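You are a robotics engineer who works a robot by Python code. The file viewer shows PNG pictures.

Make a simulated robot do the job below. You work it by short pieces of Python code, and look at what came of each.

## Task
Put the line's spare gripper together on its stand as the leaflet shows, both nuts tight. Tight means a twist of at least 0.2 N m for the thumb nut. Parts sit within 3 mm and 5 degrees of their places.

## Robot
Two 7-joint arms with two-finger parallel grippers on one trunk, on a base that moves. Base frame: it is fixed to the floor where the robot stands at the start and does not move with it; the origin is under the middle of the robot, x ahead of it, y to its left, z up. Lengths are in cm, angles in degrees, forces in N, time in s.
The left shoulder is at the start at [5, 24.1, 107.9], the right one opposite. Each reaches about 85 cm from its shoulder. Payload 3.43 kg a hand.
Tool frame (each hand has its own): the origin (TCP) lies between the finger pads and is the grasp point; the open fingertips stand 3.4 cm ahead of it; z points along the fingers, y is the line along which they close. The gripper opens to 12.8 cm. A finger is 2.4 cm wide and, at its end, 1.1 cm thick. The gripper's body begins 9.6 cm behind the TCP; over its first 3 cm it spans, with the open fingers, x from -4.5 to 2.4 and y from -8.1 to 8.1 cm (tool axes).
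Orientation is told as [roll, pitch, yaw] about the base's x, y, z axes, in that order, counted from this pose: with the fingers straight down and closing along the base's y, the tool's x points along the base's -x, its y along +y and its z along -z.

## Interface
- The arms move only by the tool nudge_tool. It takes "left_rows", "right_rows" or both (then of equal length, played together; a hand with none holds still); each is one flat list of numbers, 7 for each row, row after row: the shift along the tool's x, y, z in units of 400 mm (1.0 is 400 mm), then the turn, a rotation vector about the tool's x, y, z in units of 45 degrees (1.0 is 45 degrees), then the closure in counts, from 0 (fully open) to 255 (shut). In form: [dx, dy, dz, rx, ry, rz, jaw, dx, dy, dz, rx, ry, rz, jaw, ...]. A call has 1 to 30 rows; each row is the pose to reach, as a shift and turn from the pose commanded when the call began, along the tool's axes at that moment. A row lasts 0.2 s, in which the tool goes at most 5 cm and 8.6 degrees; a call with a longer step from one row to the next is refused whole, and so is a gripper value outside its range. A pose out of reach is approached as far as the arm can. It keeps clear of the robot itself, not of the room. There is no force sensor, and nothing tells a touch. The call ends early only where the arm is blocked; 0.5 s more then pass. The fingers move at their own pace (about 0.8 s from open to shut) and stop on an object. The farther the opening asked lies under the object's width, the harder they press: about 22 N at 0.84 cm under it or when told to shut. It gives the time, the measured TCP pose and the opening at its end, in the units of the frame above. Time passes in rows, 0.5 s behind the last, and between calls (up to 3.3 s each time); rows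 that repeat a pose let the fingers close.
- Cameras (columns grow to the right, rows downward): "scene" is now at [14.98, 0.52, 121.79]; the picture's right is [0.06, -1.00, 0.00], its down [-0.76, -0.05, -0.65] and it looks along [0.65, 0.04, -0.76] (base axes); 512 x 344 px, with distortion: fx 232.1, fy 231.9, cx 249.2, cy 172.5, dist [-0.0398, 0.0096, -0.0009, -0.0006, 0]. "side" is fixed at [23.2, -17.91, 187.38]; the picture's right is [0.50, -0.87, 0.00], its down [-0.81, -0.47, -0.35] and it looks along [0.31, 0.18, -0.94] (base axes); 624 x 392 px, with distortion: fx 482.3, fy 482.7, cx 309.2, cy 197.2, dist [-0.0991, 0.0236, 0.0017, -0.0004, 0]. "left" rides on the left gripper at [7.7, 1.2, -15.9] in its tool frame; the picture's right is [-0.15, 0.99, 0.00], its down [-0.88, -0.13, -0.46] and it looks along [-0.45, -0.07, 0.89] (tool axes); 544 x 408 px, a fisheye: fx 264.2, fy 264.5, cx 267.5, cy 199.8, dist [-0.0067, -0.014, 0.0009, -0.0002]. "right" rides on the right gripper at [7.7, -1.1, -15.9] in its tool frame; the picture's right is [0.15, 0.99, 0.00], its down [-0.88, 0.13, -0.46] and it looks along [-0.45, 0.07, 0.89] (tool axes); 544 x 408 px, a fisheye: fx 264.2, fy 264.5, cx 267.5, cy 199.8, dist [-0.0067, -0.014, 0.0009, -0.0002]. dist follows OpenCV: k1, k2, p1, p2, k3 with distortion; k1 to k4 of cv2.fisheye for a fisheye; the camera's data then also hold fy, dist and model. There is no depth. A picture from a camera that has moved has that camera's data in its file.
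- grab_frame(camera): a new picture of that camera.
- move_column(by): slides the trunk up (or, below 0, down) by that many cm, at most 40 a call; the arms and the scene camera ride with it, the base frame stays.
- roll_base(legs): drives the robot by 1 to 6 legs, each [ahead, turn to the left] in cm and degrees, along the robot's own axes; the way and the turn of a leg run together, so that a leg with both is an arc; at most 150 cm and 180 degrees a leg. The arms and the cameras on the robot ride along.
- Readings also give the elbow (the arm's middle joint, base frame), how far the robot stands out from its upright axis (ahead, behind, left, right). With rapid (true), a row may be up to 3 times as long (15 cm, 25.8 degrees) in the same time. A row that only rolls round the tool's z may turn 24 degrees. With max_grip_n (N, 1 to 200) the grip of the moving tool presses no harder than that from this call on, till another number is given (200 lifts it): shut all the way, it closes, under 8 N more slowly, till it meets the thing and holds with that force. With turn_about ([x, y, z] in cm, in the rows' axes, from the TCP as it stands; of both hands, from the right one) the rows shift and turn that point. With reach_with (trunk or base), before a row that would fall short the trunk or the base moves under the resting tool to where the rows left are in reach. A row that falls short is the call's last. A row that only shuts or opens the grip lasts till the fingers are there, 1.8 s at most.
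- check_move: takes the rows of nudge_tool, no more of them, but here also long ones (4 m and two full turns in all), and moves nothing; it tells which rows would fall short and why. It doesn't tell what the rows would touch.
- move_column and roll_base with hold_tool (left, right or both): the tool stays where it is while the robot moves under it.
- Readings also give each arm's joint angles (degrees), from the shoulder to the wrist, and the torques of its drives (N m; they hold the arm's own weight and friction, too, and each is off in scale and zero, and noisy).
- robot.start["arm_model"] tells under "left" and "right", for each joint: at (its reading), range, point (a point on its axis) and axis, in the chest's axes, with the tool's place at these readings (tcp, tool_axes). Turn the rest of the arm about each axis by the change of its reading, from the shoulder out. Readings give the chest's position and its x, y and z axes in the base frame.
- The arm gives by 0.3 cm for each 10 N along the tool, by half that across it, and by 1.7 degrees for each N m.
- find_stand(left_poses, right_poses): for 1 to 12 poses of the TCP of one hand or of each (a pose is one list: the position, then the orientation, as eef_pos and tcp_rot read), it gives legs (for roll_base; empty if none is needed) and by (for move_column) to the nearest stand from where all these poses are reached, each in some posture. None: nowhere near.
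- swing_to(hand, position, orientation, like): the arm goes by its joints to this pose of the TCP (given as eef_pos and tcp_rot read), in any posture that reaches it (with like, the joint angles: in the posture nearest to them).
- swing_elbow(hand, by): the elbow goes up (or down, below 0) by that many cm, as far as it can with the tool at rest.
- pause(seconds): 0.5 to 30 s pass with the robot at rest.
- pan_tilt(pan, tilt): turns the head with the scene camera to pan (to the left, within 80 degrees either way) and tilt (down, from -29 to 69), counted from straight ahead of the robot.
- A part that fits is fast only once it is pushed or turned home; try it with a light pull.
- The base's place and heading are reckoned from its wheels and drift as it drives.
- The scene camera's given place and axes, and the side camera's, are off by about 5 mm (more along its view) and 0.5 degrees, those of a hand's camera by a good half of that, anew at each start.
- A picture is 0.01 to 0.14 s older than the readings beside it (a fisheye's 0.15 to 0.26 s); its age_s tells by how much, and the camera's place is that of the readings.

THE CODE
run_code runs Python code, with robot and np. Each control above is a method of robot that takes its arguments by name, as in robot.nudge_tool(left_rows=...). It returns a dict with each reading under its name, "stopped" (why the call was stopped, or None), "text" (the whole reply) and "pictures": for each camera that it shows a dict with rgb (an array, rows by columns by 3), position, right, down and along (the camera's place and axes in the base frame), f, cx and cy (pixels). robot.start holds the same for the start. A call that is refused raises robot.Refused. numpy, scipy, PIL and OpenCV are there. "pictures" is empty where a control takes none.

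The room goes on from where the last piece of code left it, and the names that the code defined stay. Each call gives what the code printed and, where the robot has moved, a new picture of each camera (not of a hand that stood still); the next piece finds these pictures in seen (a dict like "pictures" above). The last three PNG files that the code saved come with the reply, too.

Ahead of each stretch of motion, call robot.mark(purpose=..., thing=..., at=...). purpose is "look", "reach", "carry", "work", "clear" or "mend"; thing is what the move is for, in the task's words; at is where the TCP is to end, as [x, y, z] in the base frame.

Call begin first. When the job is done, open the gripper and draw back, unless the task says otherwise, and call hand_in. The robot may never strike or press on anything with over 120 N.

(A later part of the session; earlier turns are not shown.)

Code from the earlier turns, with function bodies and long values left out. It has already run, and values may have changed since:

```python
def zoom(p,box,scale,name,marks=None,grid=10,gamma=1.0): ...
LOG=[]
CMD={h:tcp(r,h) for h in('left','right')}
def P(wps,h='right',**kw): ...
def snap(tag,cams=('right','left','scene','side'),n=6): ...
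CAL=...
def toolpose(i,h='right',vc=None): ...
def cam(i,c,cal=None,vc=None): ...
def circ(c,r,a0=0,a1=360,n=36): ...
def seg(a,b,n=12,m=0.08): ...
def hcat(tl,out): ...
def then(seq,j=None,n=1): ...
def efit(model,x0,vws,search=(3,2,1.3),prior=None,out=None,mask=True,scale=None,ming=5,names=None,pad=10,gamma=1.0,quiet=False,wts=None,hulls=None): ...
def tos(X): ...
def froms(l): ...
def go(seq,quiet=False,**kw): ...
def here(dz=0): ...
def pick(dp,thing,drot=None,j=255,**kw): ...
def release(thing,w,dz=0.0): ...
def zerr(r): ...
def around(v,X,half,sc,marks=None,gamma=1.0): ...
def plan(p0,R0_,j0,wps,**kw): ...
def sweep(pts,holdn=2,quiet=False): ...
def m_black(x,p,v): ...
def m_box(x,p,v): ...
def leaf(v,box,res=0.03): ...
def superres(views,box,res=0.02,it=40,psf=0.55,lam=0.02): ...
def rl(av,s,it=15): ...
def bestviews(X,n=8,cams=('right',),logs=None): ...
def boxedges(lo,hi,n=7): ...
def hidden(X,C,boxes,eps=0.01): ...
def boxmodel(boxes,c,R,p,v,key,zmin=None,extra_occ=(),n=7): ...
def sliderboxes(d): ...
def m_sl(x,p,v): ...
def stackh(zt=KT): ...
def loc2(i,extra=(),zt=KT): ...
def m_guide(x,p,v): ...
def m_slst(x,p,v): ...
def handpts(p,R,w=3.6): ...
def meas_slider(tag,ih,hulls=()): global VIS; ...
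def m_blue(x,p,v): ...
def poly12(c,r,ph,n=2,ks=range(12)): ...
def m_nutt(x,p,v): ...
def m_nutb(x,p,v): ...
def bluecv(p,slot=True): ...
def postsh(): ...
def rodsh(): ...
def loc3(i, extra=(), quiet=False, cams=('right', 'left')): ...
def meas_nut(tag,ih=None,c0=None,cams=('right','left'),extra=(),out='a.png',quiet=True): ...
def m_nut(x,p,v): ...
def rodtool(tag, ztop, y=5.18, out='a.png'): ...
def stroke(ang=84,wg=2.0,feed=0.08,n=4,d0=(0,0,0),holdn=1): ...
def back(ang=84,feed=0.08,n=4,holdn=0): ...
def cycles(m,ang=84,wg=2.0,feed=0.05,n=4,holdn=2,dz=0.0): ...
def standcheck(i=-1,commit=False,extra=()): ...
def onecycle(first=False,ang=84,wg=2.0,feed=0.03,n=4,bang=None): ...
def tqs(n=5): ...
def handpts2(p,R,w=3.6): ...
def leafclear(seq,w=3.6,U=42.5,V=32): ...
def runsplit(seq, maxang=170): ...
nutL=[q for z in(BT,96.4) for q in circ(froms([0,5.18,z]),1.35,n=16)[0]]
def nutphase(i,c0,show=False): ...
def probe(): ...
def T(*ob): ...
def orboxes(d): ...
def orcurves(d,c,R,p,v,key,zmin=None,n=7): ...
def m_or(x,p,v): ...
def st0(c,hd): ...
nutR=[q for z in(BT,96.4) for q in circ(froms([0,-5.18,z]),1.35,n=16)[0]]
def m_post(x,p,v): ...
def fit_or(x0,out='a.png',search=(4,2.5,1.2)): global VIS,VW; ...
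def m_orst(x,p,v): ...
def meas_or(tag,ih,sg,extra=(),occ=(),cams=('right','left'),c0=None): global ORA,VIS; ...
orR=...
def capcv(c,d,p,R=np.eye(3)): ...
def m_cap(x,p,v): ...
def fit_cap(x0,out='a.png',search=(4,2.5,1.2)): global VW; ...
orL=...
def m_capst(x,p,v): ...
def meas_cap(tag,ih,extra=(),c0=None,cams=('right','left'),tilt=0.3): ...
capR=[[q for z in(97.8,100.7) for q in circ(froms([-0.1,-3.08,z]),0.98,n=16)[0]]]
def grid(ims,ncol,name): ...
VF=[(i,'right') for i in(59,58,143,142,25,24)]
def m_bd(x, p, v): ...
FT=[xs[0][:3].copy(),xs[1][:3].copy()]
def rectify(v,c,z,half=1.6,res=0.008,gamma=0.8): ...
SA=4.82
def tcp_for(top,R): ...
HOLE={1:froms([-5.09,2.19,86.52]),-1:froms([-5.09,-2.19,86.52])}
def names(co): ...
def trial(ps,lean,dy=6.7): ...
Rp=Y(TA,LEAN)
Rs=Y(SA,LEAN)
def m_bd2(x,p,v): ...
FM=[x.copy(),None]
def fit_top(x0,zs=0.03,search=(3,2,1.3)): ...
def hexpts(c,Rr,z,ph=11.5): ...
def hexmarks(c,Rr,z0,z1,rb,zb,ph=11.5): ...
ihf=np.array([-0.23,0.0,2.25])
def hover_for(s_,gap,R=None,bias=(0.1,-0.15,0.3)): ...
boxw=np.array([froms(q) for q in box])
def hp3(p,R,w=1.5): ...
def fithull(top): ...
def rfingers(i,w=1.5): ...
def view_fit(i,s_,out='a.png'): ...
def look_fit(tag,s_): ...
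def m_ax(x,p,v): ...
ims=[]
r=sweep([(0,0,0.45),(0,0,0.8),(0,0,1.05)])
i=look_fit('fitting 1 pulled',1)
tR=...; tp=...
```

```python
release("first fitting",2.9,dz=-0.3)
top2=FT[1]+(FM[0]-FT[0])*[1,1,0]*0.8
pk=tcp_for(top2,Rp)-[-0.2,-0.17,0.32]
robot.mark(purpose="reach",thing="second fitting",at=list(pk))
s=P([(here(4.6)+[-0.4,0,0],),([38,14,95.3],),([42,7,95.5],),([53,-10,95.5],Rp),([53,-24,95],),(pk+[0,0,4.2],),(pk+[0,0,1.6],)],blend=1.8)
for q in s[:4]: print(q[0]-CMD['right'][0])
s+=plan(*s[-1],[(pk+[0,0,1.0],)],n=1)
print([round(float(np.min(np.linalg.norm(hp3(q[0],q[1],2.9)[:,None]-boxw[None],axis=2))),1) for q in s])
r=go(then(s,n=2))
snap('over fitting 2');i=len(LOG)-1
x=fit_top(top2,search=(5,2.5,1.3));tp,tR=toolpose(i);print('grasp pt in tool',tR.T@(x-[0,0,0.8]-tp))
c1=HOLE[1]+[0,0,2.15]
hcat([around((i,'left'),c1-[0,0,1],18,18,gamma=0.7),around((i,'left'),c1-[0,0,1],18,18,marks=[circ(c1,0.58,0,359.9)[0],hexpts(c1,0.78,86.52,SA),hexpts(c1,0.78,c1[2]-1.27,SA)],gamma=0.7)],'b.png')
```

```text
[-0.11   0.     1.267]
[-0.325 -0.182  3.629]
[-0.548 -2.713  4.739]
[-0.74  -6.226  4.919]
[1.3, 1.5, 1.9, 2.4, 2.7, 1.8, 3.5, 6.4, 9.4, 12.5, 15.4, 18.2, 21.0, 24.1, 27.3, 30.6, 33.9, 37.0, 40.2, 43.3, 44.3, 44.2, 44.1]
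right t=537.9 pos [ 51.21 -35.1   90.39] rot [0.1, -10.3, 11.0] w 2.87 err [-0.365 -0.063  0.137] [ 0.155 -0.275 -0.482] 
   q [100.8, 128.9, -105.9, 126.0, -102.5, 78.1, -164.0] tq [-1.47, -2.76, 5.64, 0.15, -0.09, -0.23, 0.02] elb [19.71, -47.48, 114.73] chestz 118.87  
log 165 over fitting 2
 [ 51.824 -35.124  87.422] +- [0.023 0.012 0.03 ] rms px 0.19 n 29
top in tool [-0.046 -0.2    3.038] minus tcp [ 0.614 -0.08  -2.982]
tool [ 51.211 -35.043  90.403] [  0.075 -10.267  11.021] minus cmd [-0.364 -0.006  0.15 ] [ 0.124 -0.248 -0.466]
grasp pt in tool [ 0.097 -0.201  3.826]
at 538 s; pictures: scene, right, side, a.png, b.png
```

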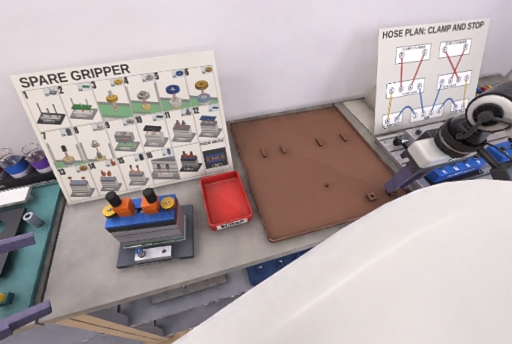

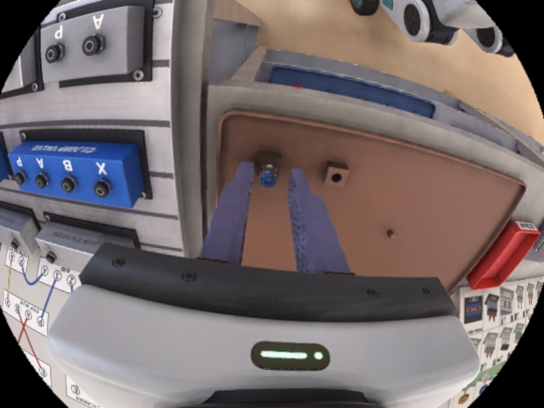

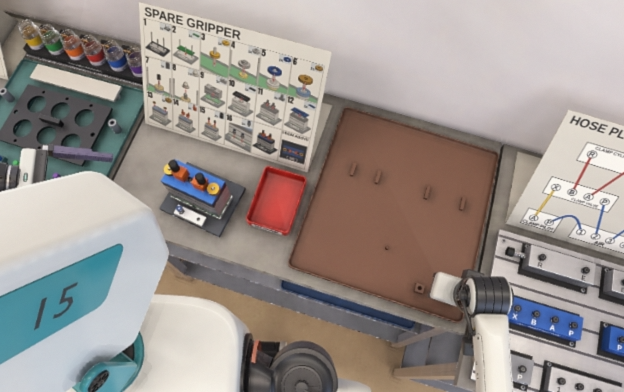

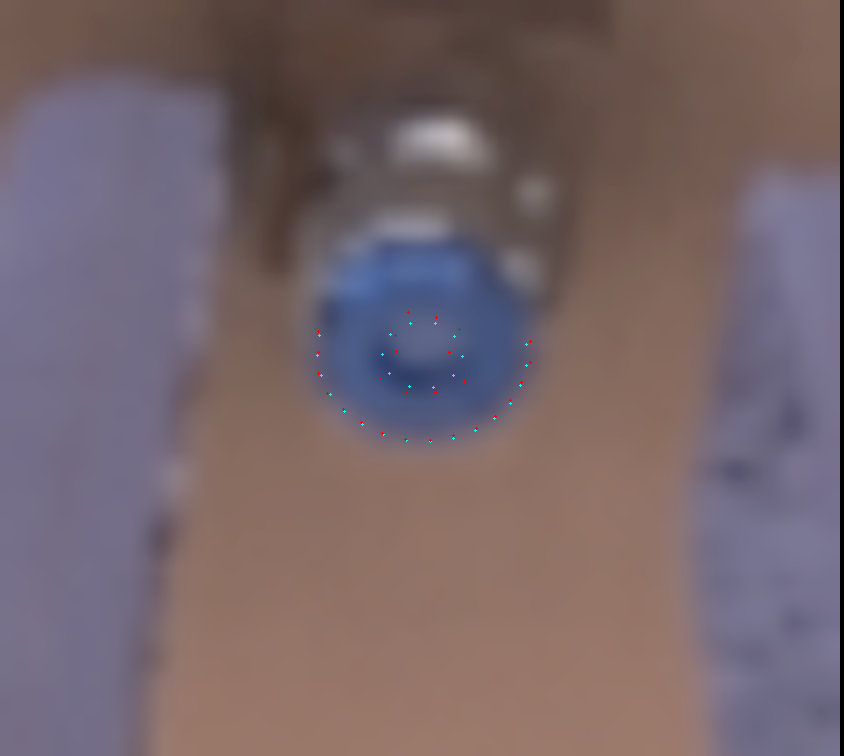

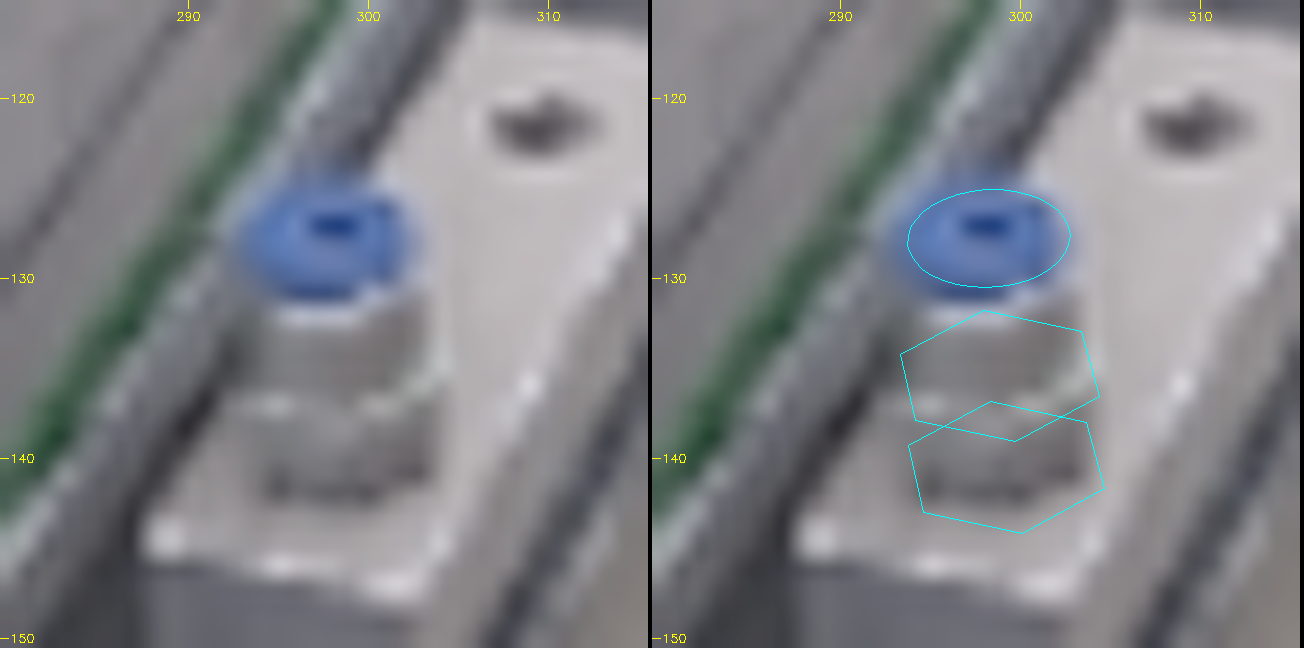

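```python
XH=fithull(HOLE[1]+[0,0,2.2])
loc3(i,XH+[nutL,nutR]+orL+orR+capR,cams=('left',))
def m_fit(x,p,v):
    # x: top xyz, hex bottom depth, hex R, phase
    c=np.array(x[:3]);d=p['position']-c;a=np.degrees(np.arctan2(d[1],d[0]))
    o=[circ(c,0.58,a+80,a+280,14)]
    H=hexpts(c,x[4],c[2]-x[3],x[5])
    for k in range(6):
        m=(H[k]+H[k+1])/2-c
        if (m[:2]@d[:2])/np.linalg.norm(m[:2])/np.linalg.norm(d[:2])>0.3: o.append(seg(H[k],H[k+1],5,0.15))
    return o
for k in(0,1):
    xx=efit(m_fit,[*FT[k],2.0,0.78,11.5],VF,prior=[.1,.1,.1,.3,.1,3],out='a.png',search=(2,1.5,1.2),ming=1.5,pad=8,gamma=0.7)
x1=efit(m_fit,[*(HOLE[1]+[0,0,2.17]),2.0,0.78,SA],[(i,'left')],prior=[.01,.01,.3,.3,.005,1],out='b.png',search=(2,1.5,1.2),ming=1.5,pad=12,gamma=0.7)
print('hex bottom over block',x1[2]-x1[3]-86.523,'top over block',x1[2]-86.523)
```

```text
loc (165, 'left') [-0.03   0.016 -0.086 -0.04   0.026  0.028] n 55 rms 0.18
Traceback (most recent call last):
  File "code231", line 13, in <module>
    xx=efit(m_fit,[*FT[k],2.0,0.78,11.5],VF,prior=[.1,.1,.1,.3,.1,3],out='a.png',search=(2,1.5,1.2),ming=1.5,pad=8,gamma=0.7)
  File "code38", line 19, in efit
    s_=least_squares(f,x,loss='soft_l1' if sr>2 else 'cauchy',f_scale=1.2,x_scale=0.1);x=s_.x
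  File "code38", line 17, in f
    o,nn,ok,w,con=ob[v];e=((proj(cs[v],allp(x,v)[0])-o)*nn).sum(1)-CAL['bias'][CI[v[1]]]*con;rs.append((e*w*(wts or {}).get(v[1],1)/0.3)[ok])
                            ~~~~~~~~~~~~~~~~~~~~~~~~^~
ValueError: operands could not be broadcast together with shapes (24,2) (29,2)
at 538 s; pictures: none, as the robot has not moved
```

```python
def mk_fit(c0,ph):
    def m(x,p,v):
        c=np.array(x[:3]);d=p['position']-c0;a=np.degrees(np.arctan2(d[1],d[0]))
        o=[circ(c,0.58,a+80,a+280,14)]
        H=hexpts(c,x[4],c[2]-x[3],x[5])
        for k in range(6):
            if np.cos(np.radians(ph+30+60*k-a))>0.3: o.append(seg(H[k],H[k+1],5,0.15))
        return o
    return m
for k in(0,1):
    xx=efit(mk_fit(FT[k],11.5),[*FT[k],2.0,0.78,11.5],VF,prior=[.1,.1,.1,.3,.1,3],out='a.png',search=(2,1.5,1.2),ming=1.5,pad=8,gamma=0.7)
x1=efit(mk_fit(HOLE[1],SA),[*(HOLE[1]+[0,0,2.17]),2.0,0.78,SA],[(i,'left')],prior=[.01,.01,.3,.3,.005,1],out='b.png',search=(2,1.5,1.2),ming=1.5,pad=12,gamma=0.7)
print('hex bottom over block',x1[2]-x1[3]-86.523,'top over block',x1[2]-86.523)
```

```text
[ 50.726 -29.318  87.437   2.066   0.828  11.568] +- [0.01  0.01  0.016 0.029 0.018 1.598] rms px 0.30 n 159
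 [ 51.819 -35.21   87.416   2.081   0.82    9.85 ] +- [0.011 0.014 0.016 0.038 0.032 1.973] rms px 0.32 n 159
 [39.753 24.026 88.638  2.1    0.78   4.868] +- [0.021 0.01  0.026 0.033 0.005 0.994] rms px 0.15 n 30
hex bottom over block 0.014795720546544544 top over block 2.114978479111059
at 538 s; pictures: a.png, b.png
```

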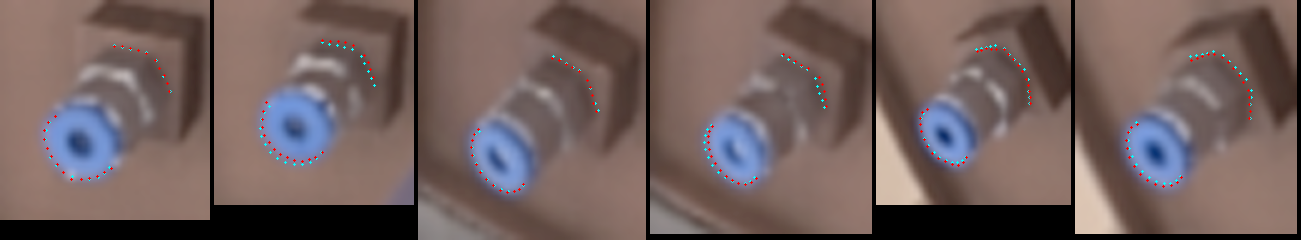

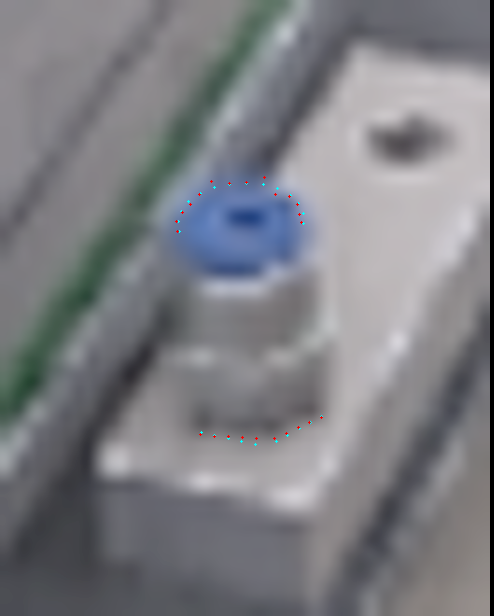

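```python
FM[1]=x.copy();tp,tR=toolpose(i)
dp=(x-[0,0,0.8]-tp)-tR@np.array([-0.03,0,2.95]);print(dp)
dp[:2]*=0.85
r=pick(dp,"second fitting",drot=[0,0,0.3])
snap('fitting 2 gripped');i=len(LOG)-1
x=fit_top(FM[1]);tp,tR=toolpose(i)
```

```text
[ 0.069 -0.19  -0.884]
right t=539.4 pos [ 51.48 -35.47  89.74] rot [0.3, -10.4, 11.5] w 1.44 err [-0.154 -0.271  0.371] [ 0.37  -0.332 -0.247] 
   q [102.5, 129.1, -108.5, 125.1, -103.9, 77.5, -165.2] tq [-1.32, -2.74, 6.07, 0.66, -0.03, -0.16, 0.03] elb [19.53, -47.34, 114.65] chestz 119.08  
log 166 fitting 2 gripped
 [ 51.889 -35.257  87.42 ] +- [0.023 0.017 0.03 ] rms px 0.11 n 21
top in tool [-0.061  0.003  2.267] minus tcp [ 0.453  0.103 -2.22 ]
tool [ 51.435 -35.36   89.641] [  0.187 -10.28   11.507] minus cmd [-0.198 -0.161  0.271] [ 0.237 -0.237 -0.26 ]
at 539 s; pictures: scene, right, side, a.png
```

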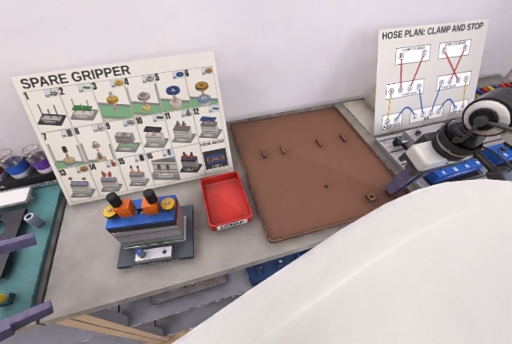

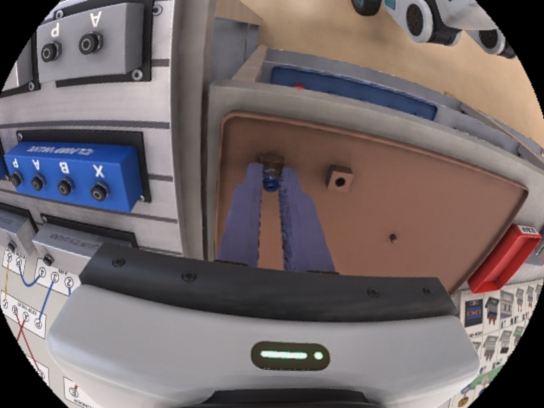

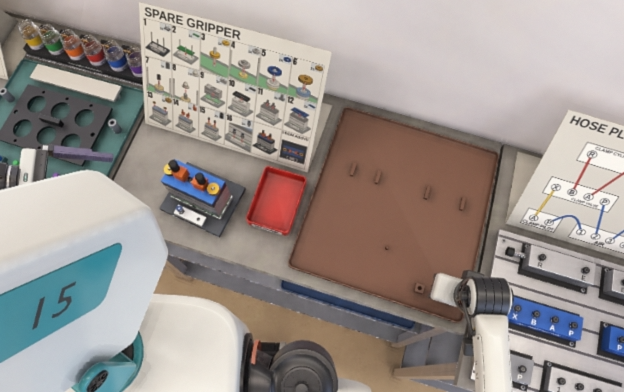

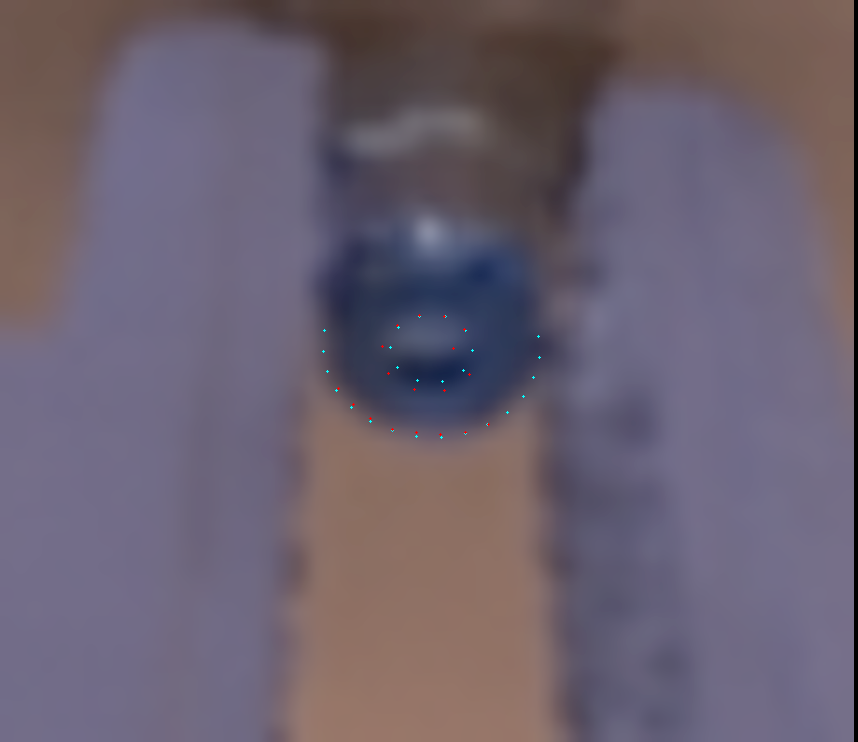

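```python
ihf=tR.T@(x-tp)+[-0.02,0,0];axf=tR.T@np.array([0,0,1.])
hv=hover_for(-1,0.85,bias=(0.1,-0.25,0.3));print(hv,tos(hv))
robot.mark(purpose="carry",thing="second fitting to the port block's right hole",at=list(hv-[0,0,1.8]))
s=P([(here(1.8),)],n=3)
s+=plan(*s[-1],[(here(4.0),),([53,-24,95],),([53,-10,95.5],),([42,6.5,95.5],Rs),([38,12.5,95],),(hv+[-0.3,-1.0,2.0],),(hv+[0,0,0.6],)],blend=2.2)
s+=plan(*s[-1],[(hv,)],n=2)
for q in s[:6]: print(q[0]-CMD['right'][0])
print(len(s),[round(float(np.min(np.linalg.norm(hp3(q[0],q[1])[:,None]-boxw[None],axis=2))),1) for q in s])
r=go(then(s,n=2))
i=look_fit('fitting 2 over port',-1)
tp,tR=toolpose(i);x=fit_top(tp+tR@ihf);print(ihf);view_fit(i,-1)
```

```text
[39.482 19.858 92.389] [-5.664 -1.943 92.389]
[0.   0.   0.45]
[0.   0.   1.35]
[0.  0.  1.8]
[0.004 0.033 3.022]
[0.196 1.606 4.151]
[0.601 4.926 4.717]
25 [44.2, 44.3, 44.4, 44.5, 43.2, 40.1, 37.0, 33.9, 30.6, 27.4, 24.3, 21.2, 18.5, 15.8, 13.3, 10.6, 7.7, 4.8, 2.9, 2.7, 1.9, 1.3, 1.1, 1.1, 1.0]
right t=544.9 pos [39.53 19.8  92.57] rot [0.2, -10.3, 4.4] w 1.44 err [ 0.048 -0.058  0.181] [ 0.22  -0.283 -0.385] 
   q [95.4, 9.7, -100.7, 109.1, -96.8, 84.6, -56.0] tq [9.88, 0.08, 6.43, -0.49, -0.07, 0.2, -0.01] elb [51.34, -5.47, 121.39] chestz 118.67  
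log 167 fitting 2 over port
loc (167, 'right') [-0.088 -0.142  0.045  0.029 -0.021 -0.005] n 35 rms 0.19
loc (167, 'left') [-0.022 -0.009 -0.1   -0.035  0.005  0.02 ] n 38 rms 0.17
tip [-5.183 -2.07  87.281] minus hole [-0.093  0.12   0.761] axis [-0.045  0.08 ] cmd [-5.664 -1.943 92.389]
 [39.948 19.771 90.38 ] +- [0.025 0.023 0.03 ] rms px 0.19 n 20
top in tool [-0.06   0.001  2.265] minus tcp [ 0.463  0.041 -2.217]
tool [39.484 19.731 92.597] [  0.107 -10.325   4.413] minus cmd [ 0.003 -0.127  0.208] [ 0.131 -0.316 -0.388]
[-0.081  0.003  2.267]
tip [-5.183 -2.07  87.281] minus hole [-0.093  0.12   0.761] axis [-0.045  0.08 ] cmd [-5.664 -1.943 92.389]
at 545 s; pictures: scene, right, side, a.png
```

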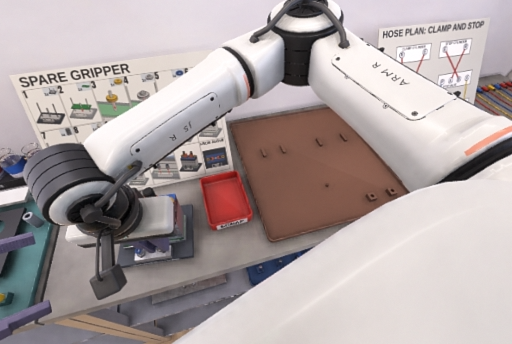

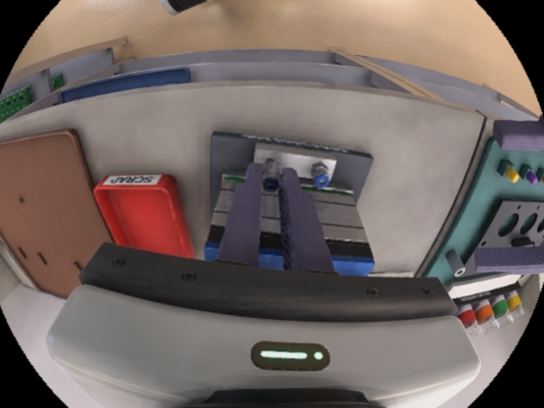

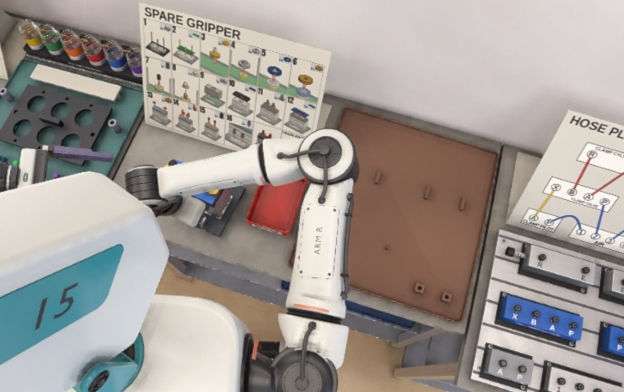

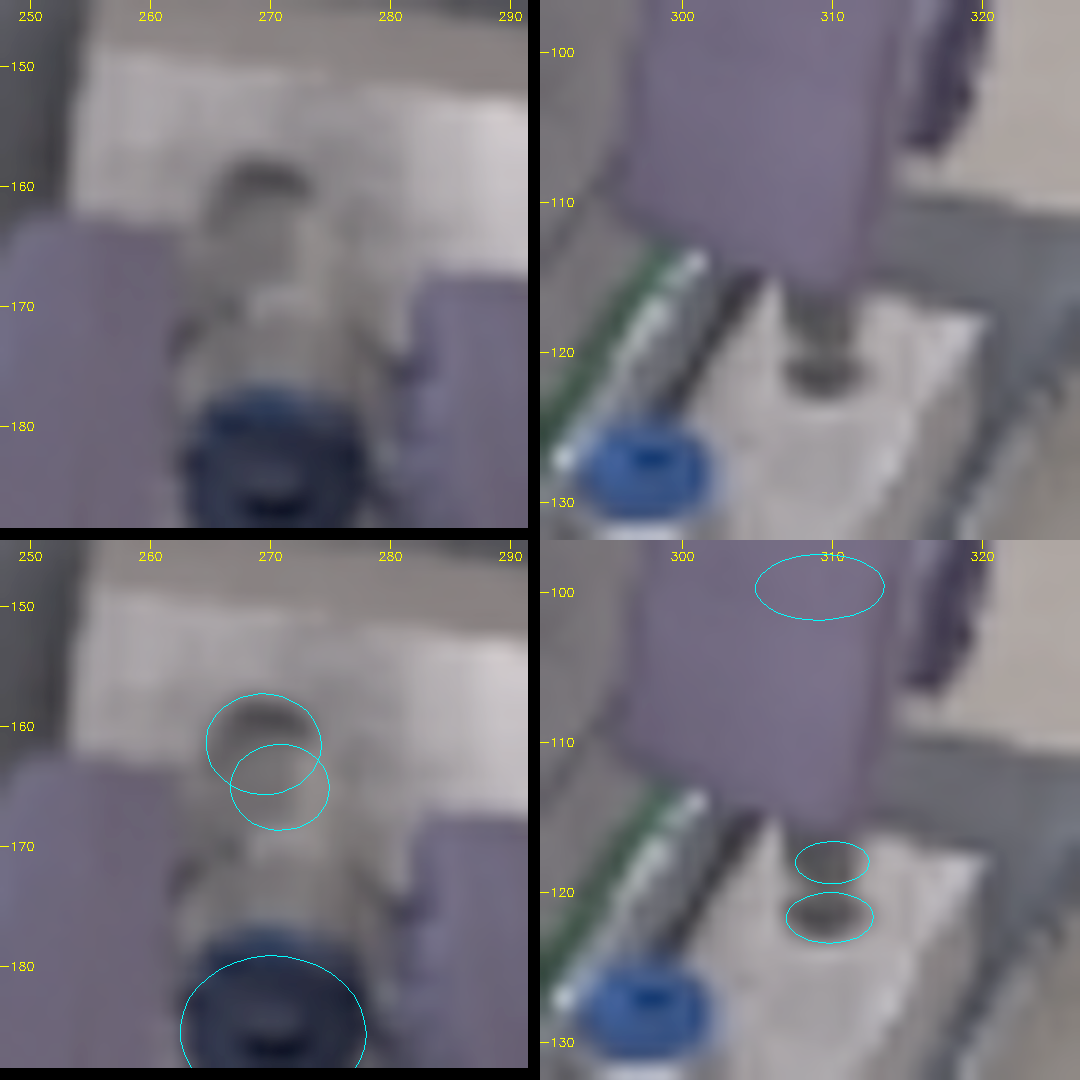

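```python
r=sweep([(0.05,-0.13,-0.28),(0.05,-0.13,-0.58)]);print(zerr(r))
i=look_fit('fitting 2 low',-1)
```

```text
right t=545.8 pos [39.66 19.65 92.  ] rot [0.0, -10.2, 4.4] w 1.44 err [ 0.118 -0.082  0.191] [ 0.016 -0.199 -0.42 ] 
   q [95.0, 9.8, -101.2, 109.1, -97.4, 84.2, -56.0] tq [10.05, 0.63, 6.31, -0.35, -0.1, 0.15, 0.0] elb [51.56, -5.11, 121.26] chestz 118.67  
0.19110769255904358
log 168 fitting 2 low
loc (168, 'right') [-0.077 -0.104  0.131  0.023 -0.022  0.004] n 31 rms 0.17
loc (168, 'left') [-0.034 -0.029 -0.118 -0.003 -0.011 -0.006] n 35 rms 0.16
tip [-5.15  -2.162 86.81 ] minus hole [-0.06   0.028  0.29 ] axis [-0.033  0.132] cmd [-5.614 -2.073 91.809]
at 546 s; pictures: scene, right, side, a.png
```

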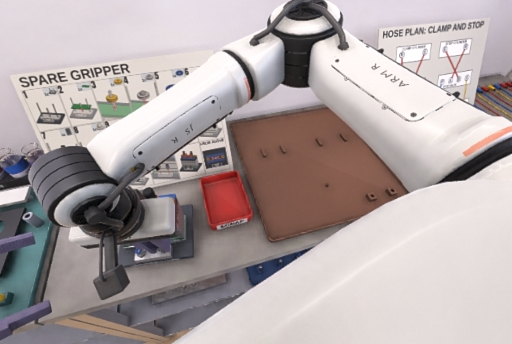

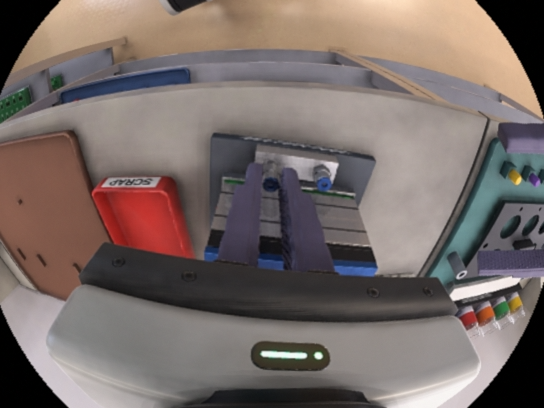

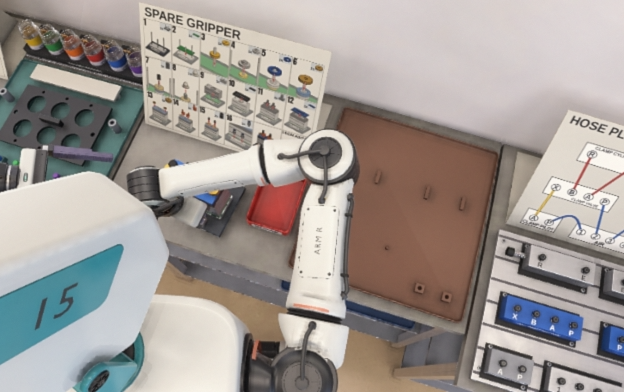

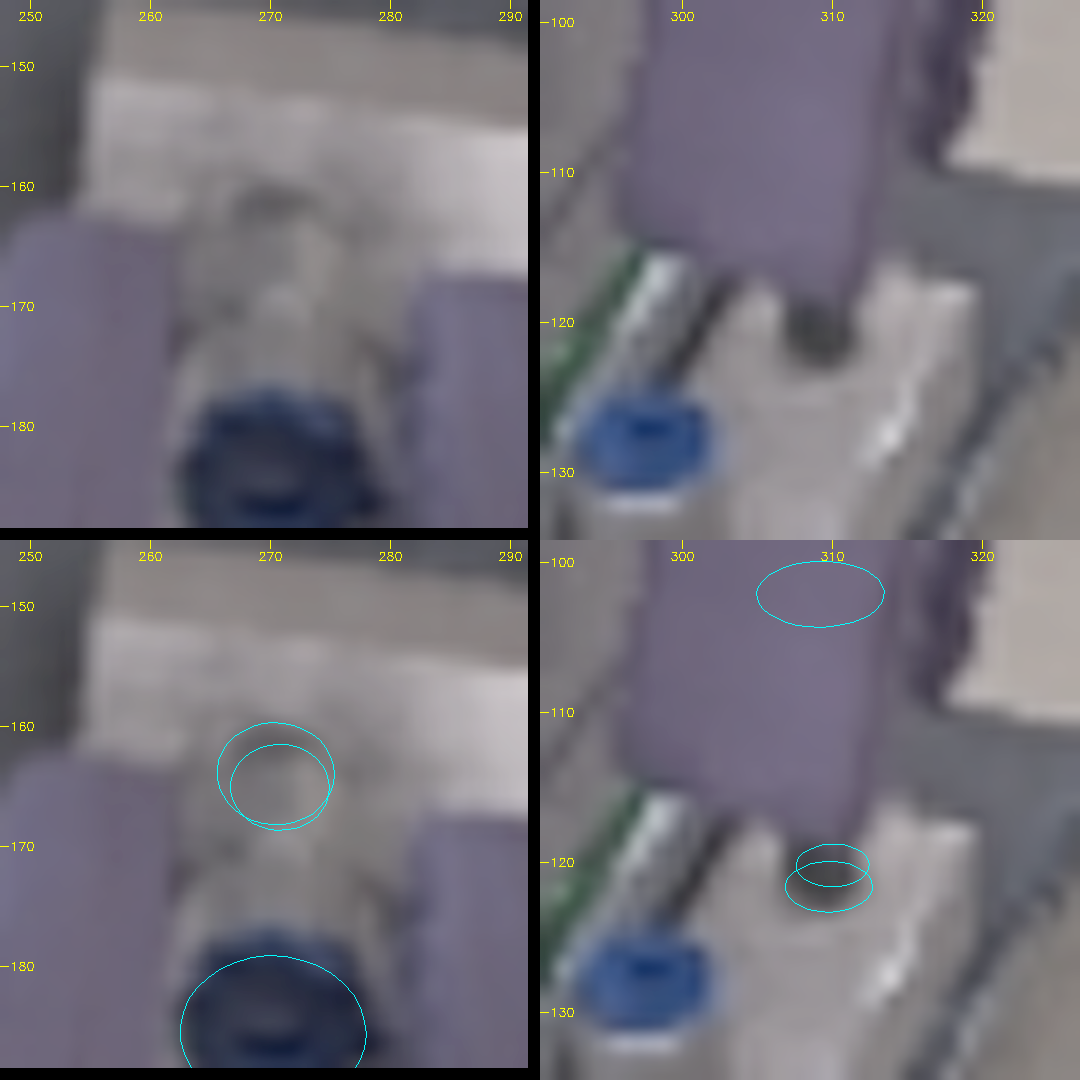

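```python
r=sweep([(0,0,-0.25),(0,0,-0.5),(0,0,-0.72)]);print(zerr(r))
i=look_fit('fitting 2 entering',-1)
```

```text
right t=546.9 pos [39.74 19.61 91.45] rot [0.1, -10.3, 4.3] w 1.44 err [ 0.198 -0.122  0.361] [ 0.122 -0.291 -0.502] 
   q [94.5, 9.8, -101.8, 109.0, -98.1, 83.8, -55.8] tq [8.97, -0.05, 4.8, -0.53, -0.1, 0.11, 0.04] elb [51.64, -5.37, 121.15] chestz 118.67  
0.3611076925590453
log 169 fitting 2 entering
loc (169, 'right') [-0.18  -0.027  0.173  0.055 -0.025 -0.018] n 27 rms 0.36
loc (169, 'left') [-0.021 -0.014 -0.109 -0.03   0.017  0.03 ] n 34 rms 0.16
tip [-5.143 -2.208 86.26 ] minus hole [-0.053 -0.018 -0.26 ] axis [-0.072  0.123] cmd [-5.614 -2.073 91.089]
at 547 s; pictures: scene, right, side, a.png
```

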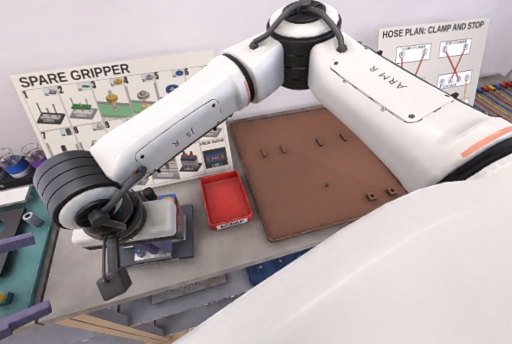

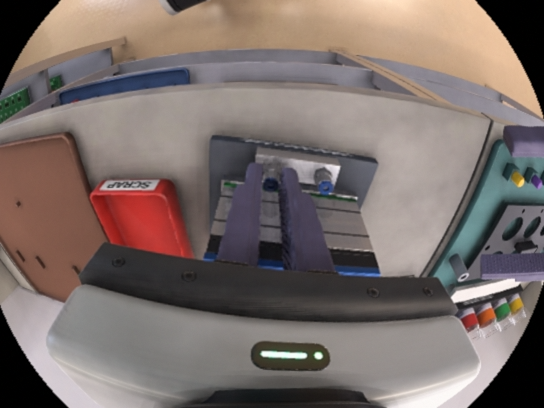

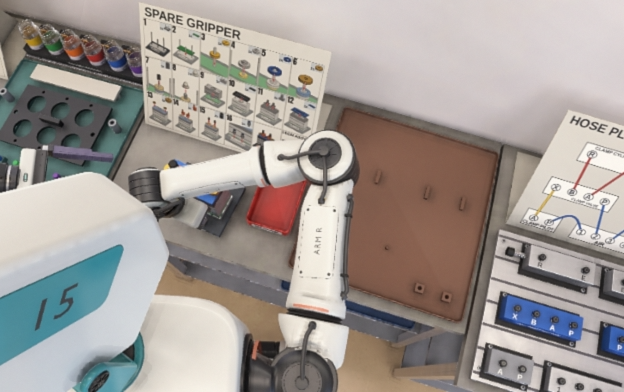

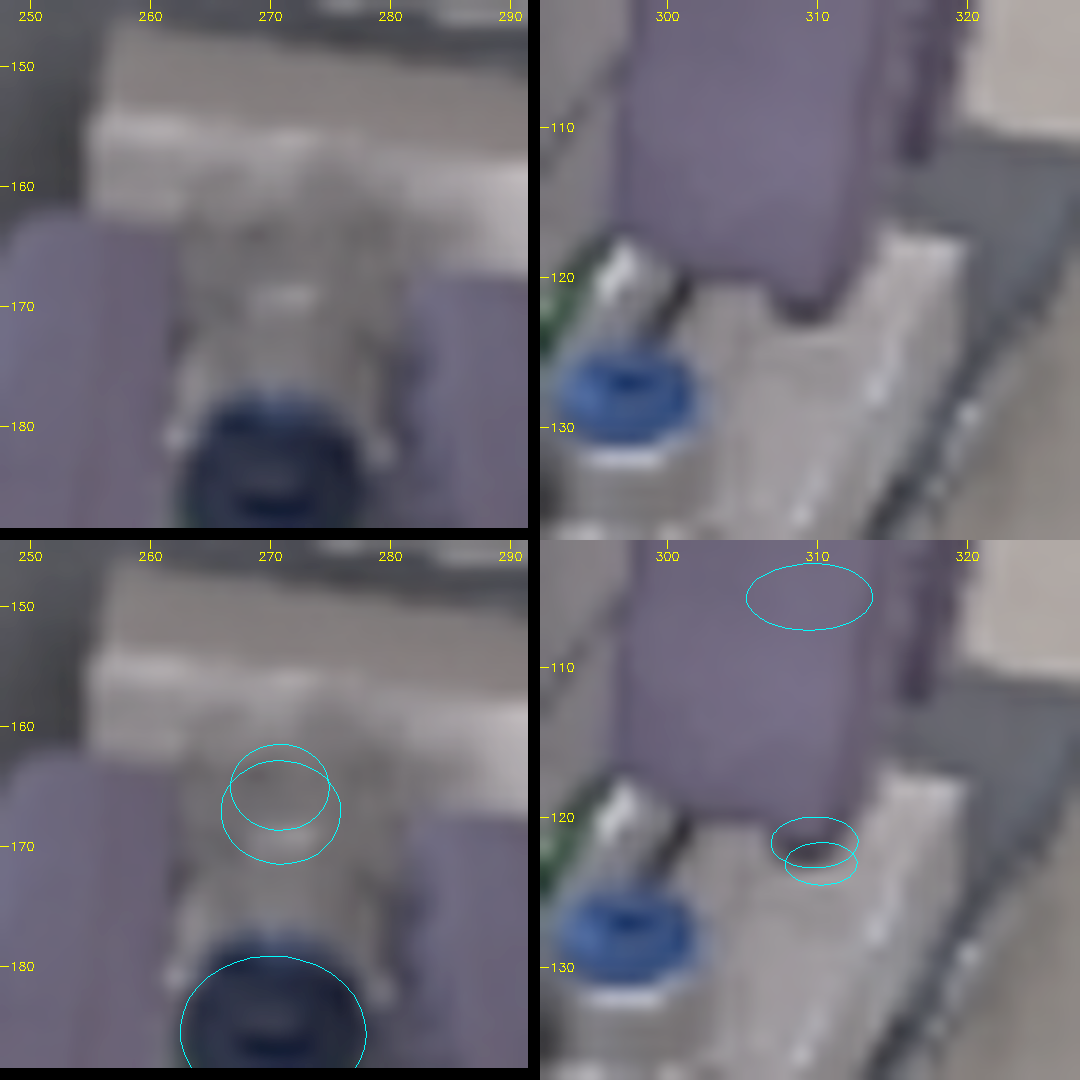

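```python
robot.mark(purpose="work",thing="press the second fitting home",at=list(here(-0.8)))
r=sweep([(0,0,-0.33*k) for k in range(1,6)]);print(zerr(r))
i=look_fit('fitting 2 pressed',-1)
tp,tR=toolpose(i);c=tos(tp+tR@ihf)
x=efit(m_ax,[-5.09,-2.19,88.65],[(i,'right')],prior=[.001,.5,1],search=(3,2,1.3),ming=2.0,quiet=True,out='b.png',pad=16,gamma=0.6)
print(x,'pred',c,'tool z',tp[2])
```

```text
right t=548.4 pos [39.65 19.6  90.39] rot [-0.1, -10.4, 4.3] w 1.47 err [ 0.108 -0.132  0.951] [-0.066 -0.407 -0.538] 
   q [93.3, 9.4, -102.9, 108.2, -99.4, 83.1, -55.9] tq [6.86, 0.25, 3.2, -1.42, -0.57, -1.04, -0.02] elb [51.57, -4.97, 120.13] chestz 118.81  
0.9511076925590487
log 170 fitting 2 pressed
loc (170, 'right') [-0.098 -0.077  0.175  0.029 -0.005  0.015] n 23 rms 0.18
loc (170, 'left') [ 0.024 -0.005 -0.097 -0.006 -0.011  0.013] n 32 rms 0.15
tip [-5.083 -2.217 85.226] minus hole [ 0.007 -0.027 -1.294] axis [-0.154  0.271] cmd [-5.614 -2.073 89.439]
[-5.09  -2.27  88.648] pred [-5.092 -2.203 88.326] tool z 90.5411219717306
at 548 s; pictures: scene, right, side, a.png, b.png
```

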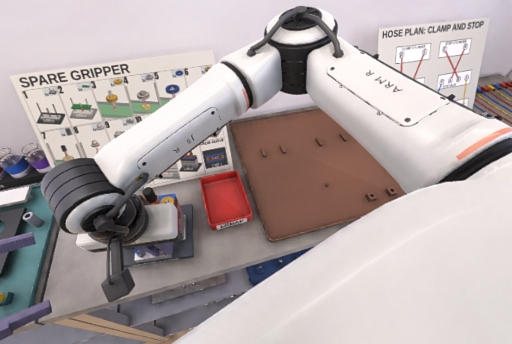

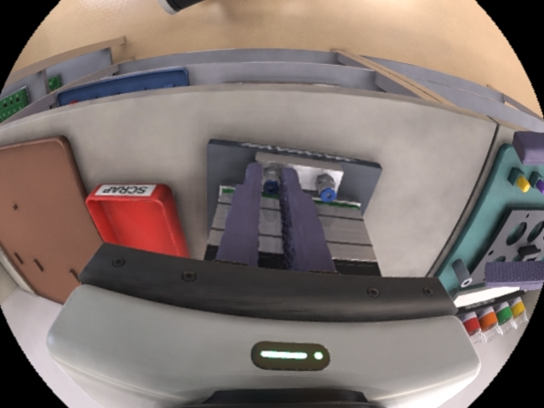

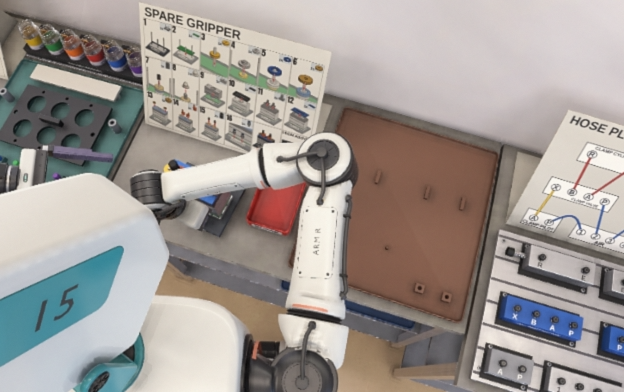

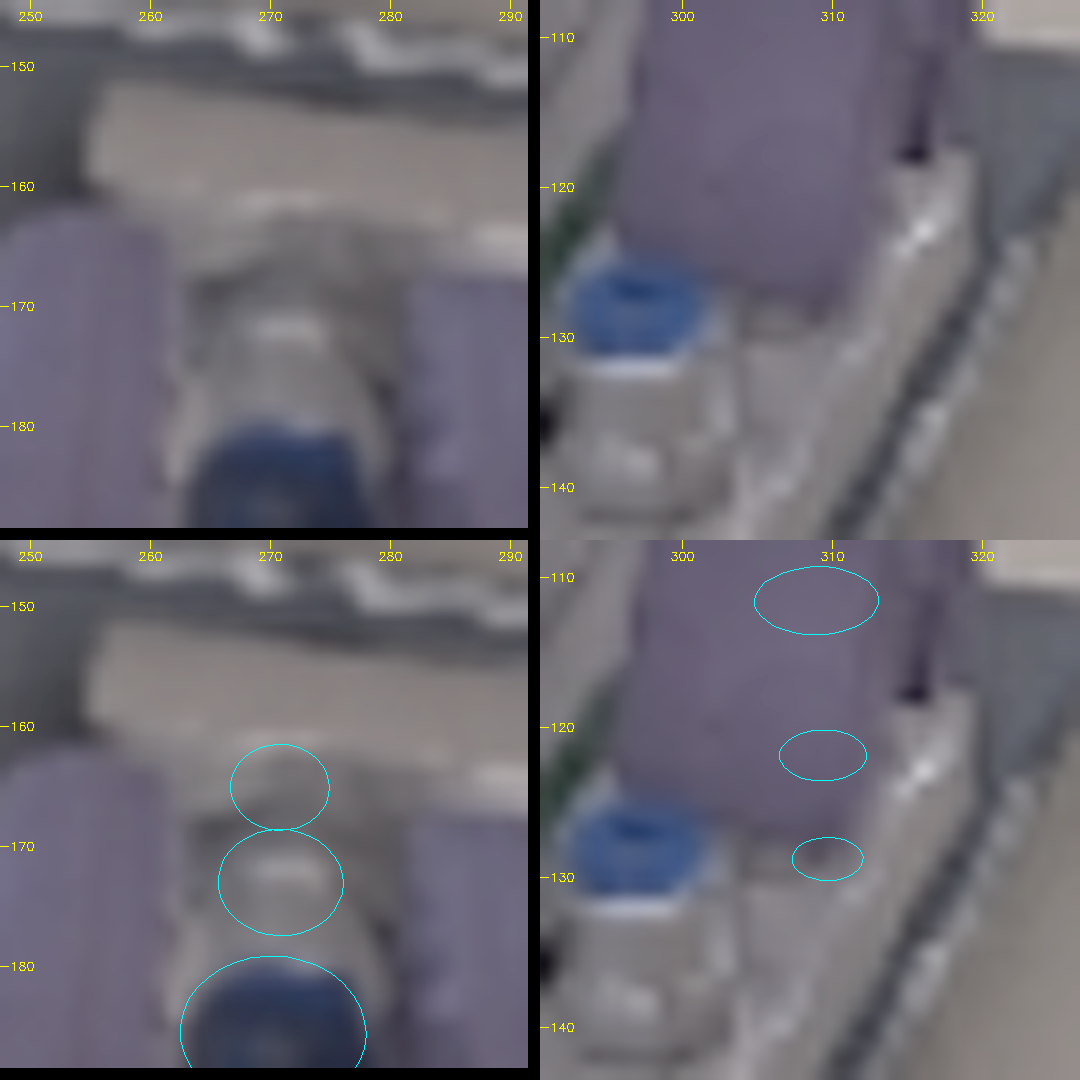

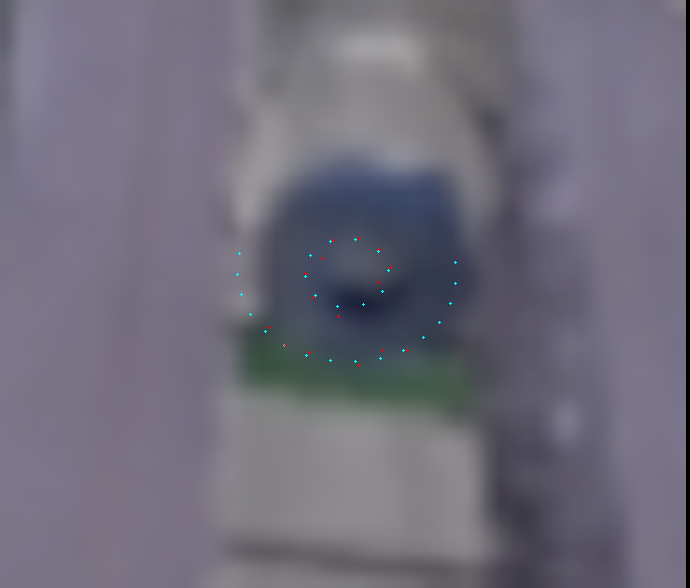

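```python
robot.mark(purpose="work",thing="try the second fitting with a light pull",at=list(here(1.0)))
r=sweep([(0,0,0.45),(0,0,0.8),(0,0,1.05)]);print(zerr(r))
i=look_fit('fitting 2 pulled',-1)
tp,tR=toolpose(i)
x=efit(m_ax,[-5.09,-2.19,88.65],[(i,'right')],prior=[.001,.5,1],search=(3,2,1.3),ming=2.0,quiet=True,out='b.png',pad=16,gamma=0.6)
print(x,'tool z',tp[2])
```

```text
right t=549.5 pos [39.58 19.72 90.52] rot [-0.2, -10.1, 4.4] w 1.49 err [ 0.038 -0.012  0.031] [-0.188 -0.116 -0.455] 
   q [93.6, 9.4, -102.6, 108.4, -99.0, 83.3, -55.8] tq [13.14, -0.94, 10.48, -0.66, -0.45, -0.15, -0.01] elb [51.36, -5.05, 120.41] chestz 118.76  
0.031107692559046995
log 171 fitting 2 pulled
loc (171, 'right') [-0.011 -0.143  0.045  0.037 -0.008  0.045] n 24 rms 0.19
loc (171, 'left') [ 0.089  0.057 -0.163 -0.007 -0.021  0.02 ] n 32 rms 0.16
tip [-5.078 -2.229 85.245] minus hole [ 0.012 -0.039 -1.275] axis [0.04  0.369] cmd [-5.614 -2.073 90.489]
[-5.09  -2.216 88.765] tool z 90.56216149381426
at 550 s; pictures: scene, side, a.png, b.png
```

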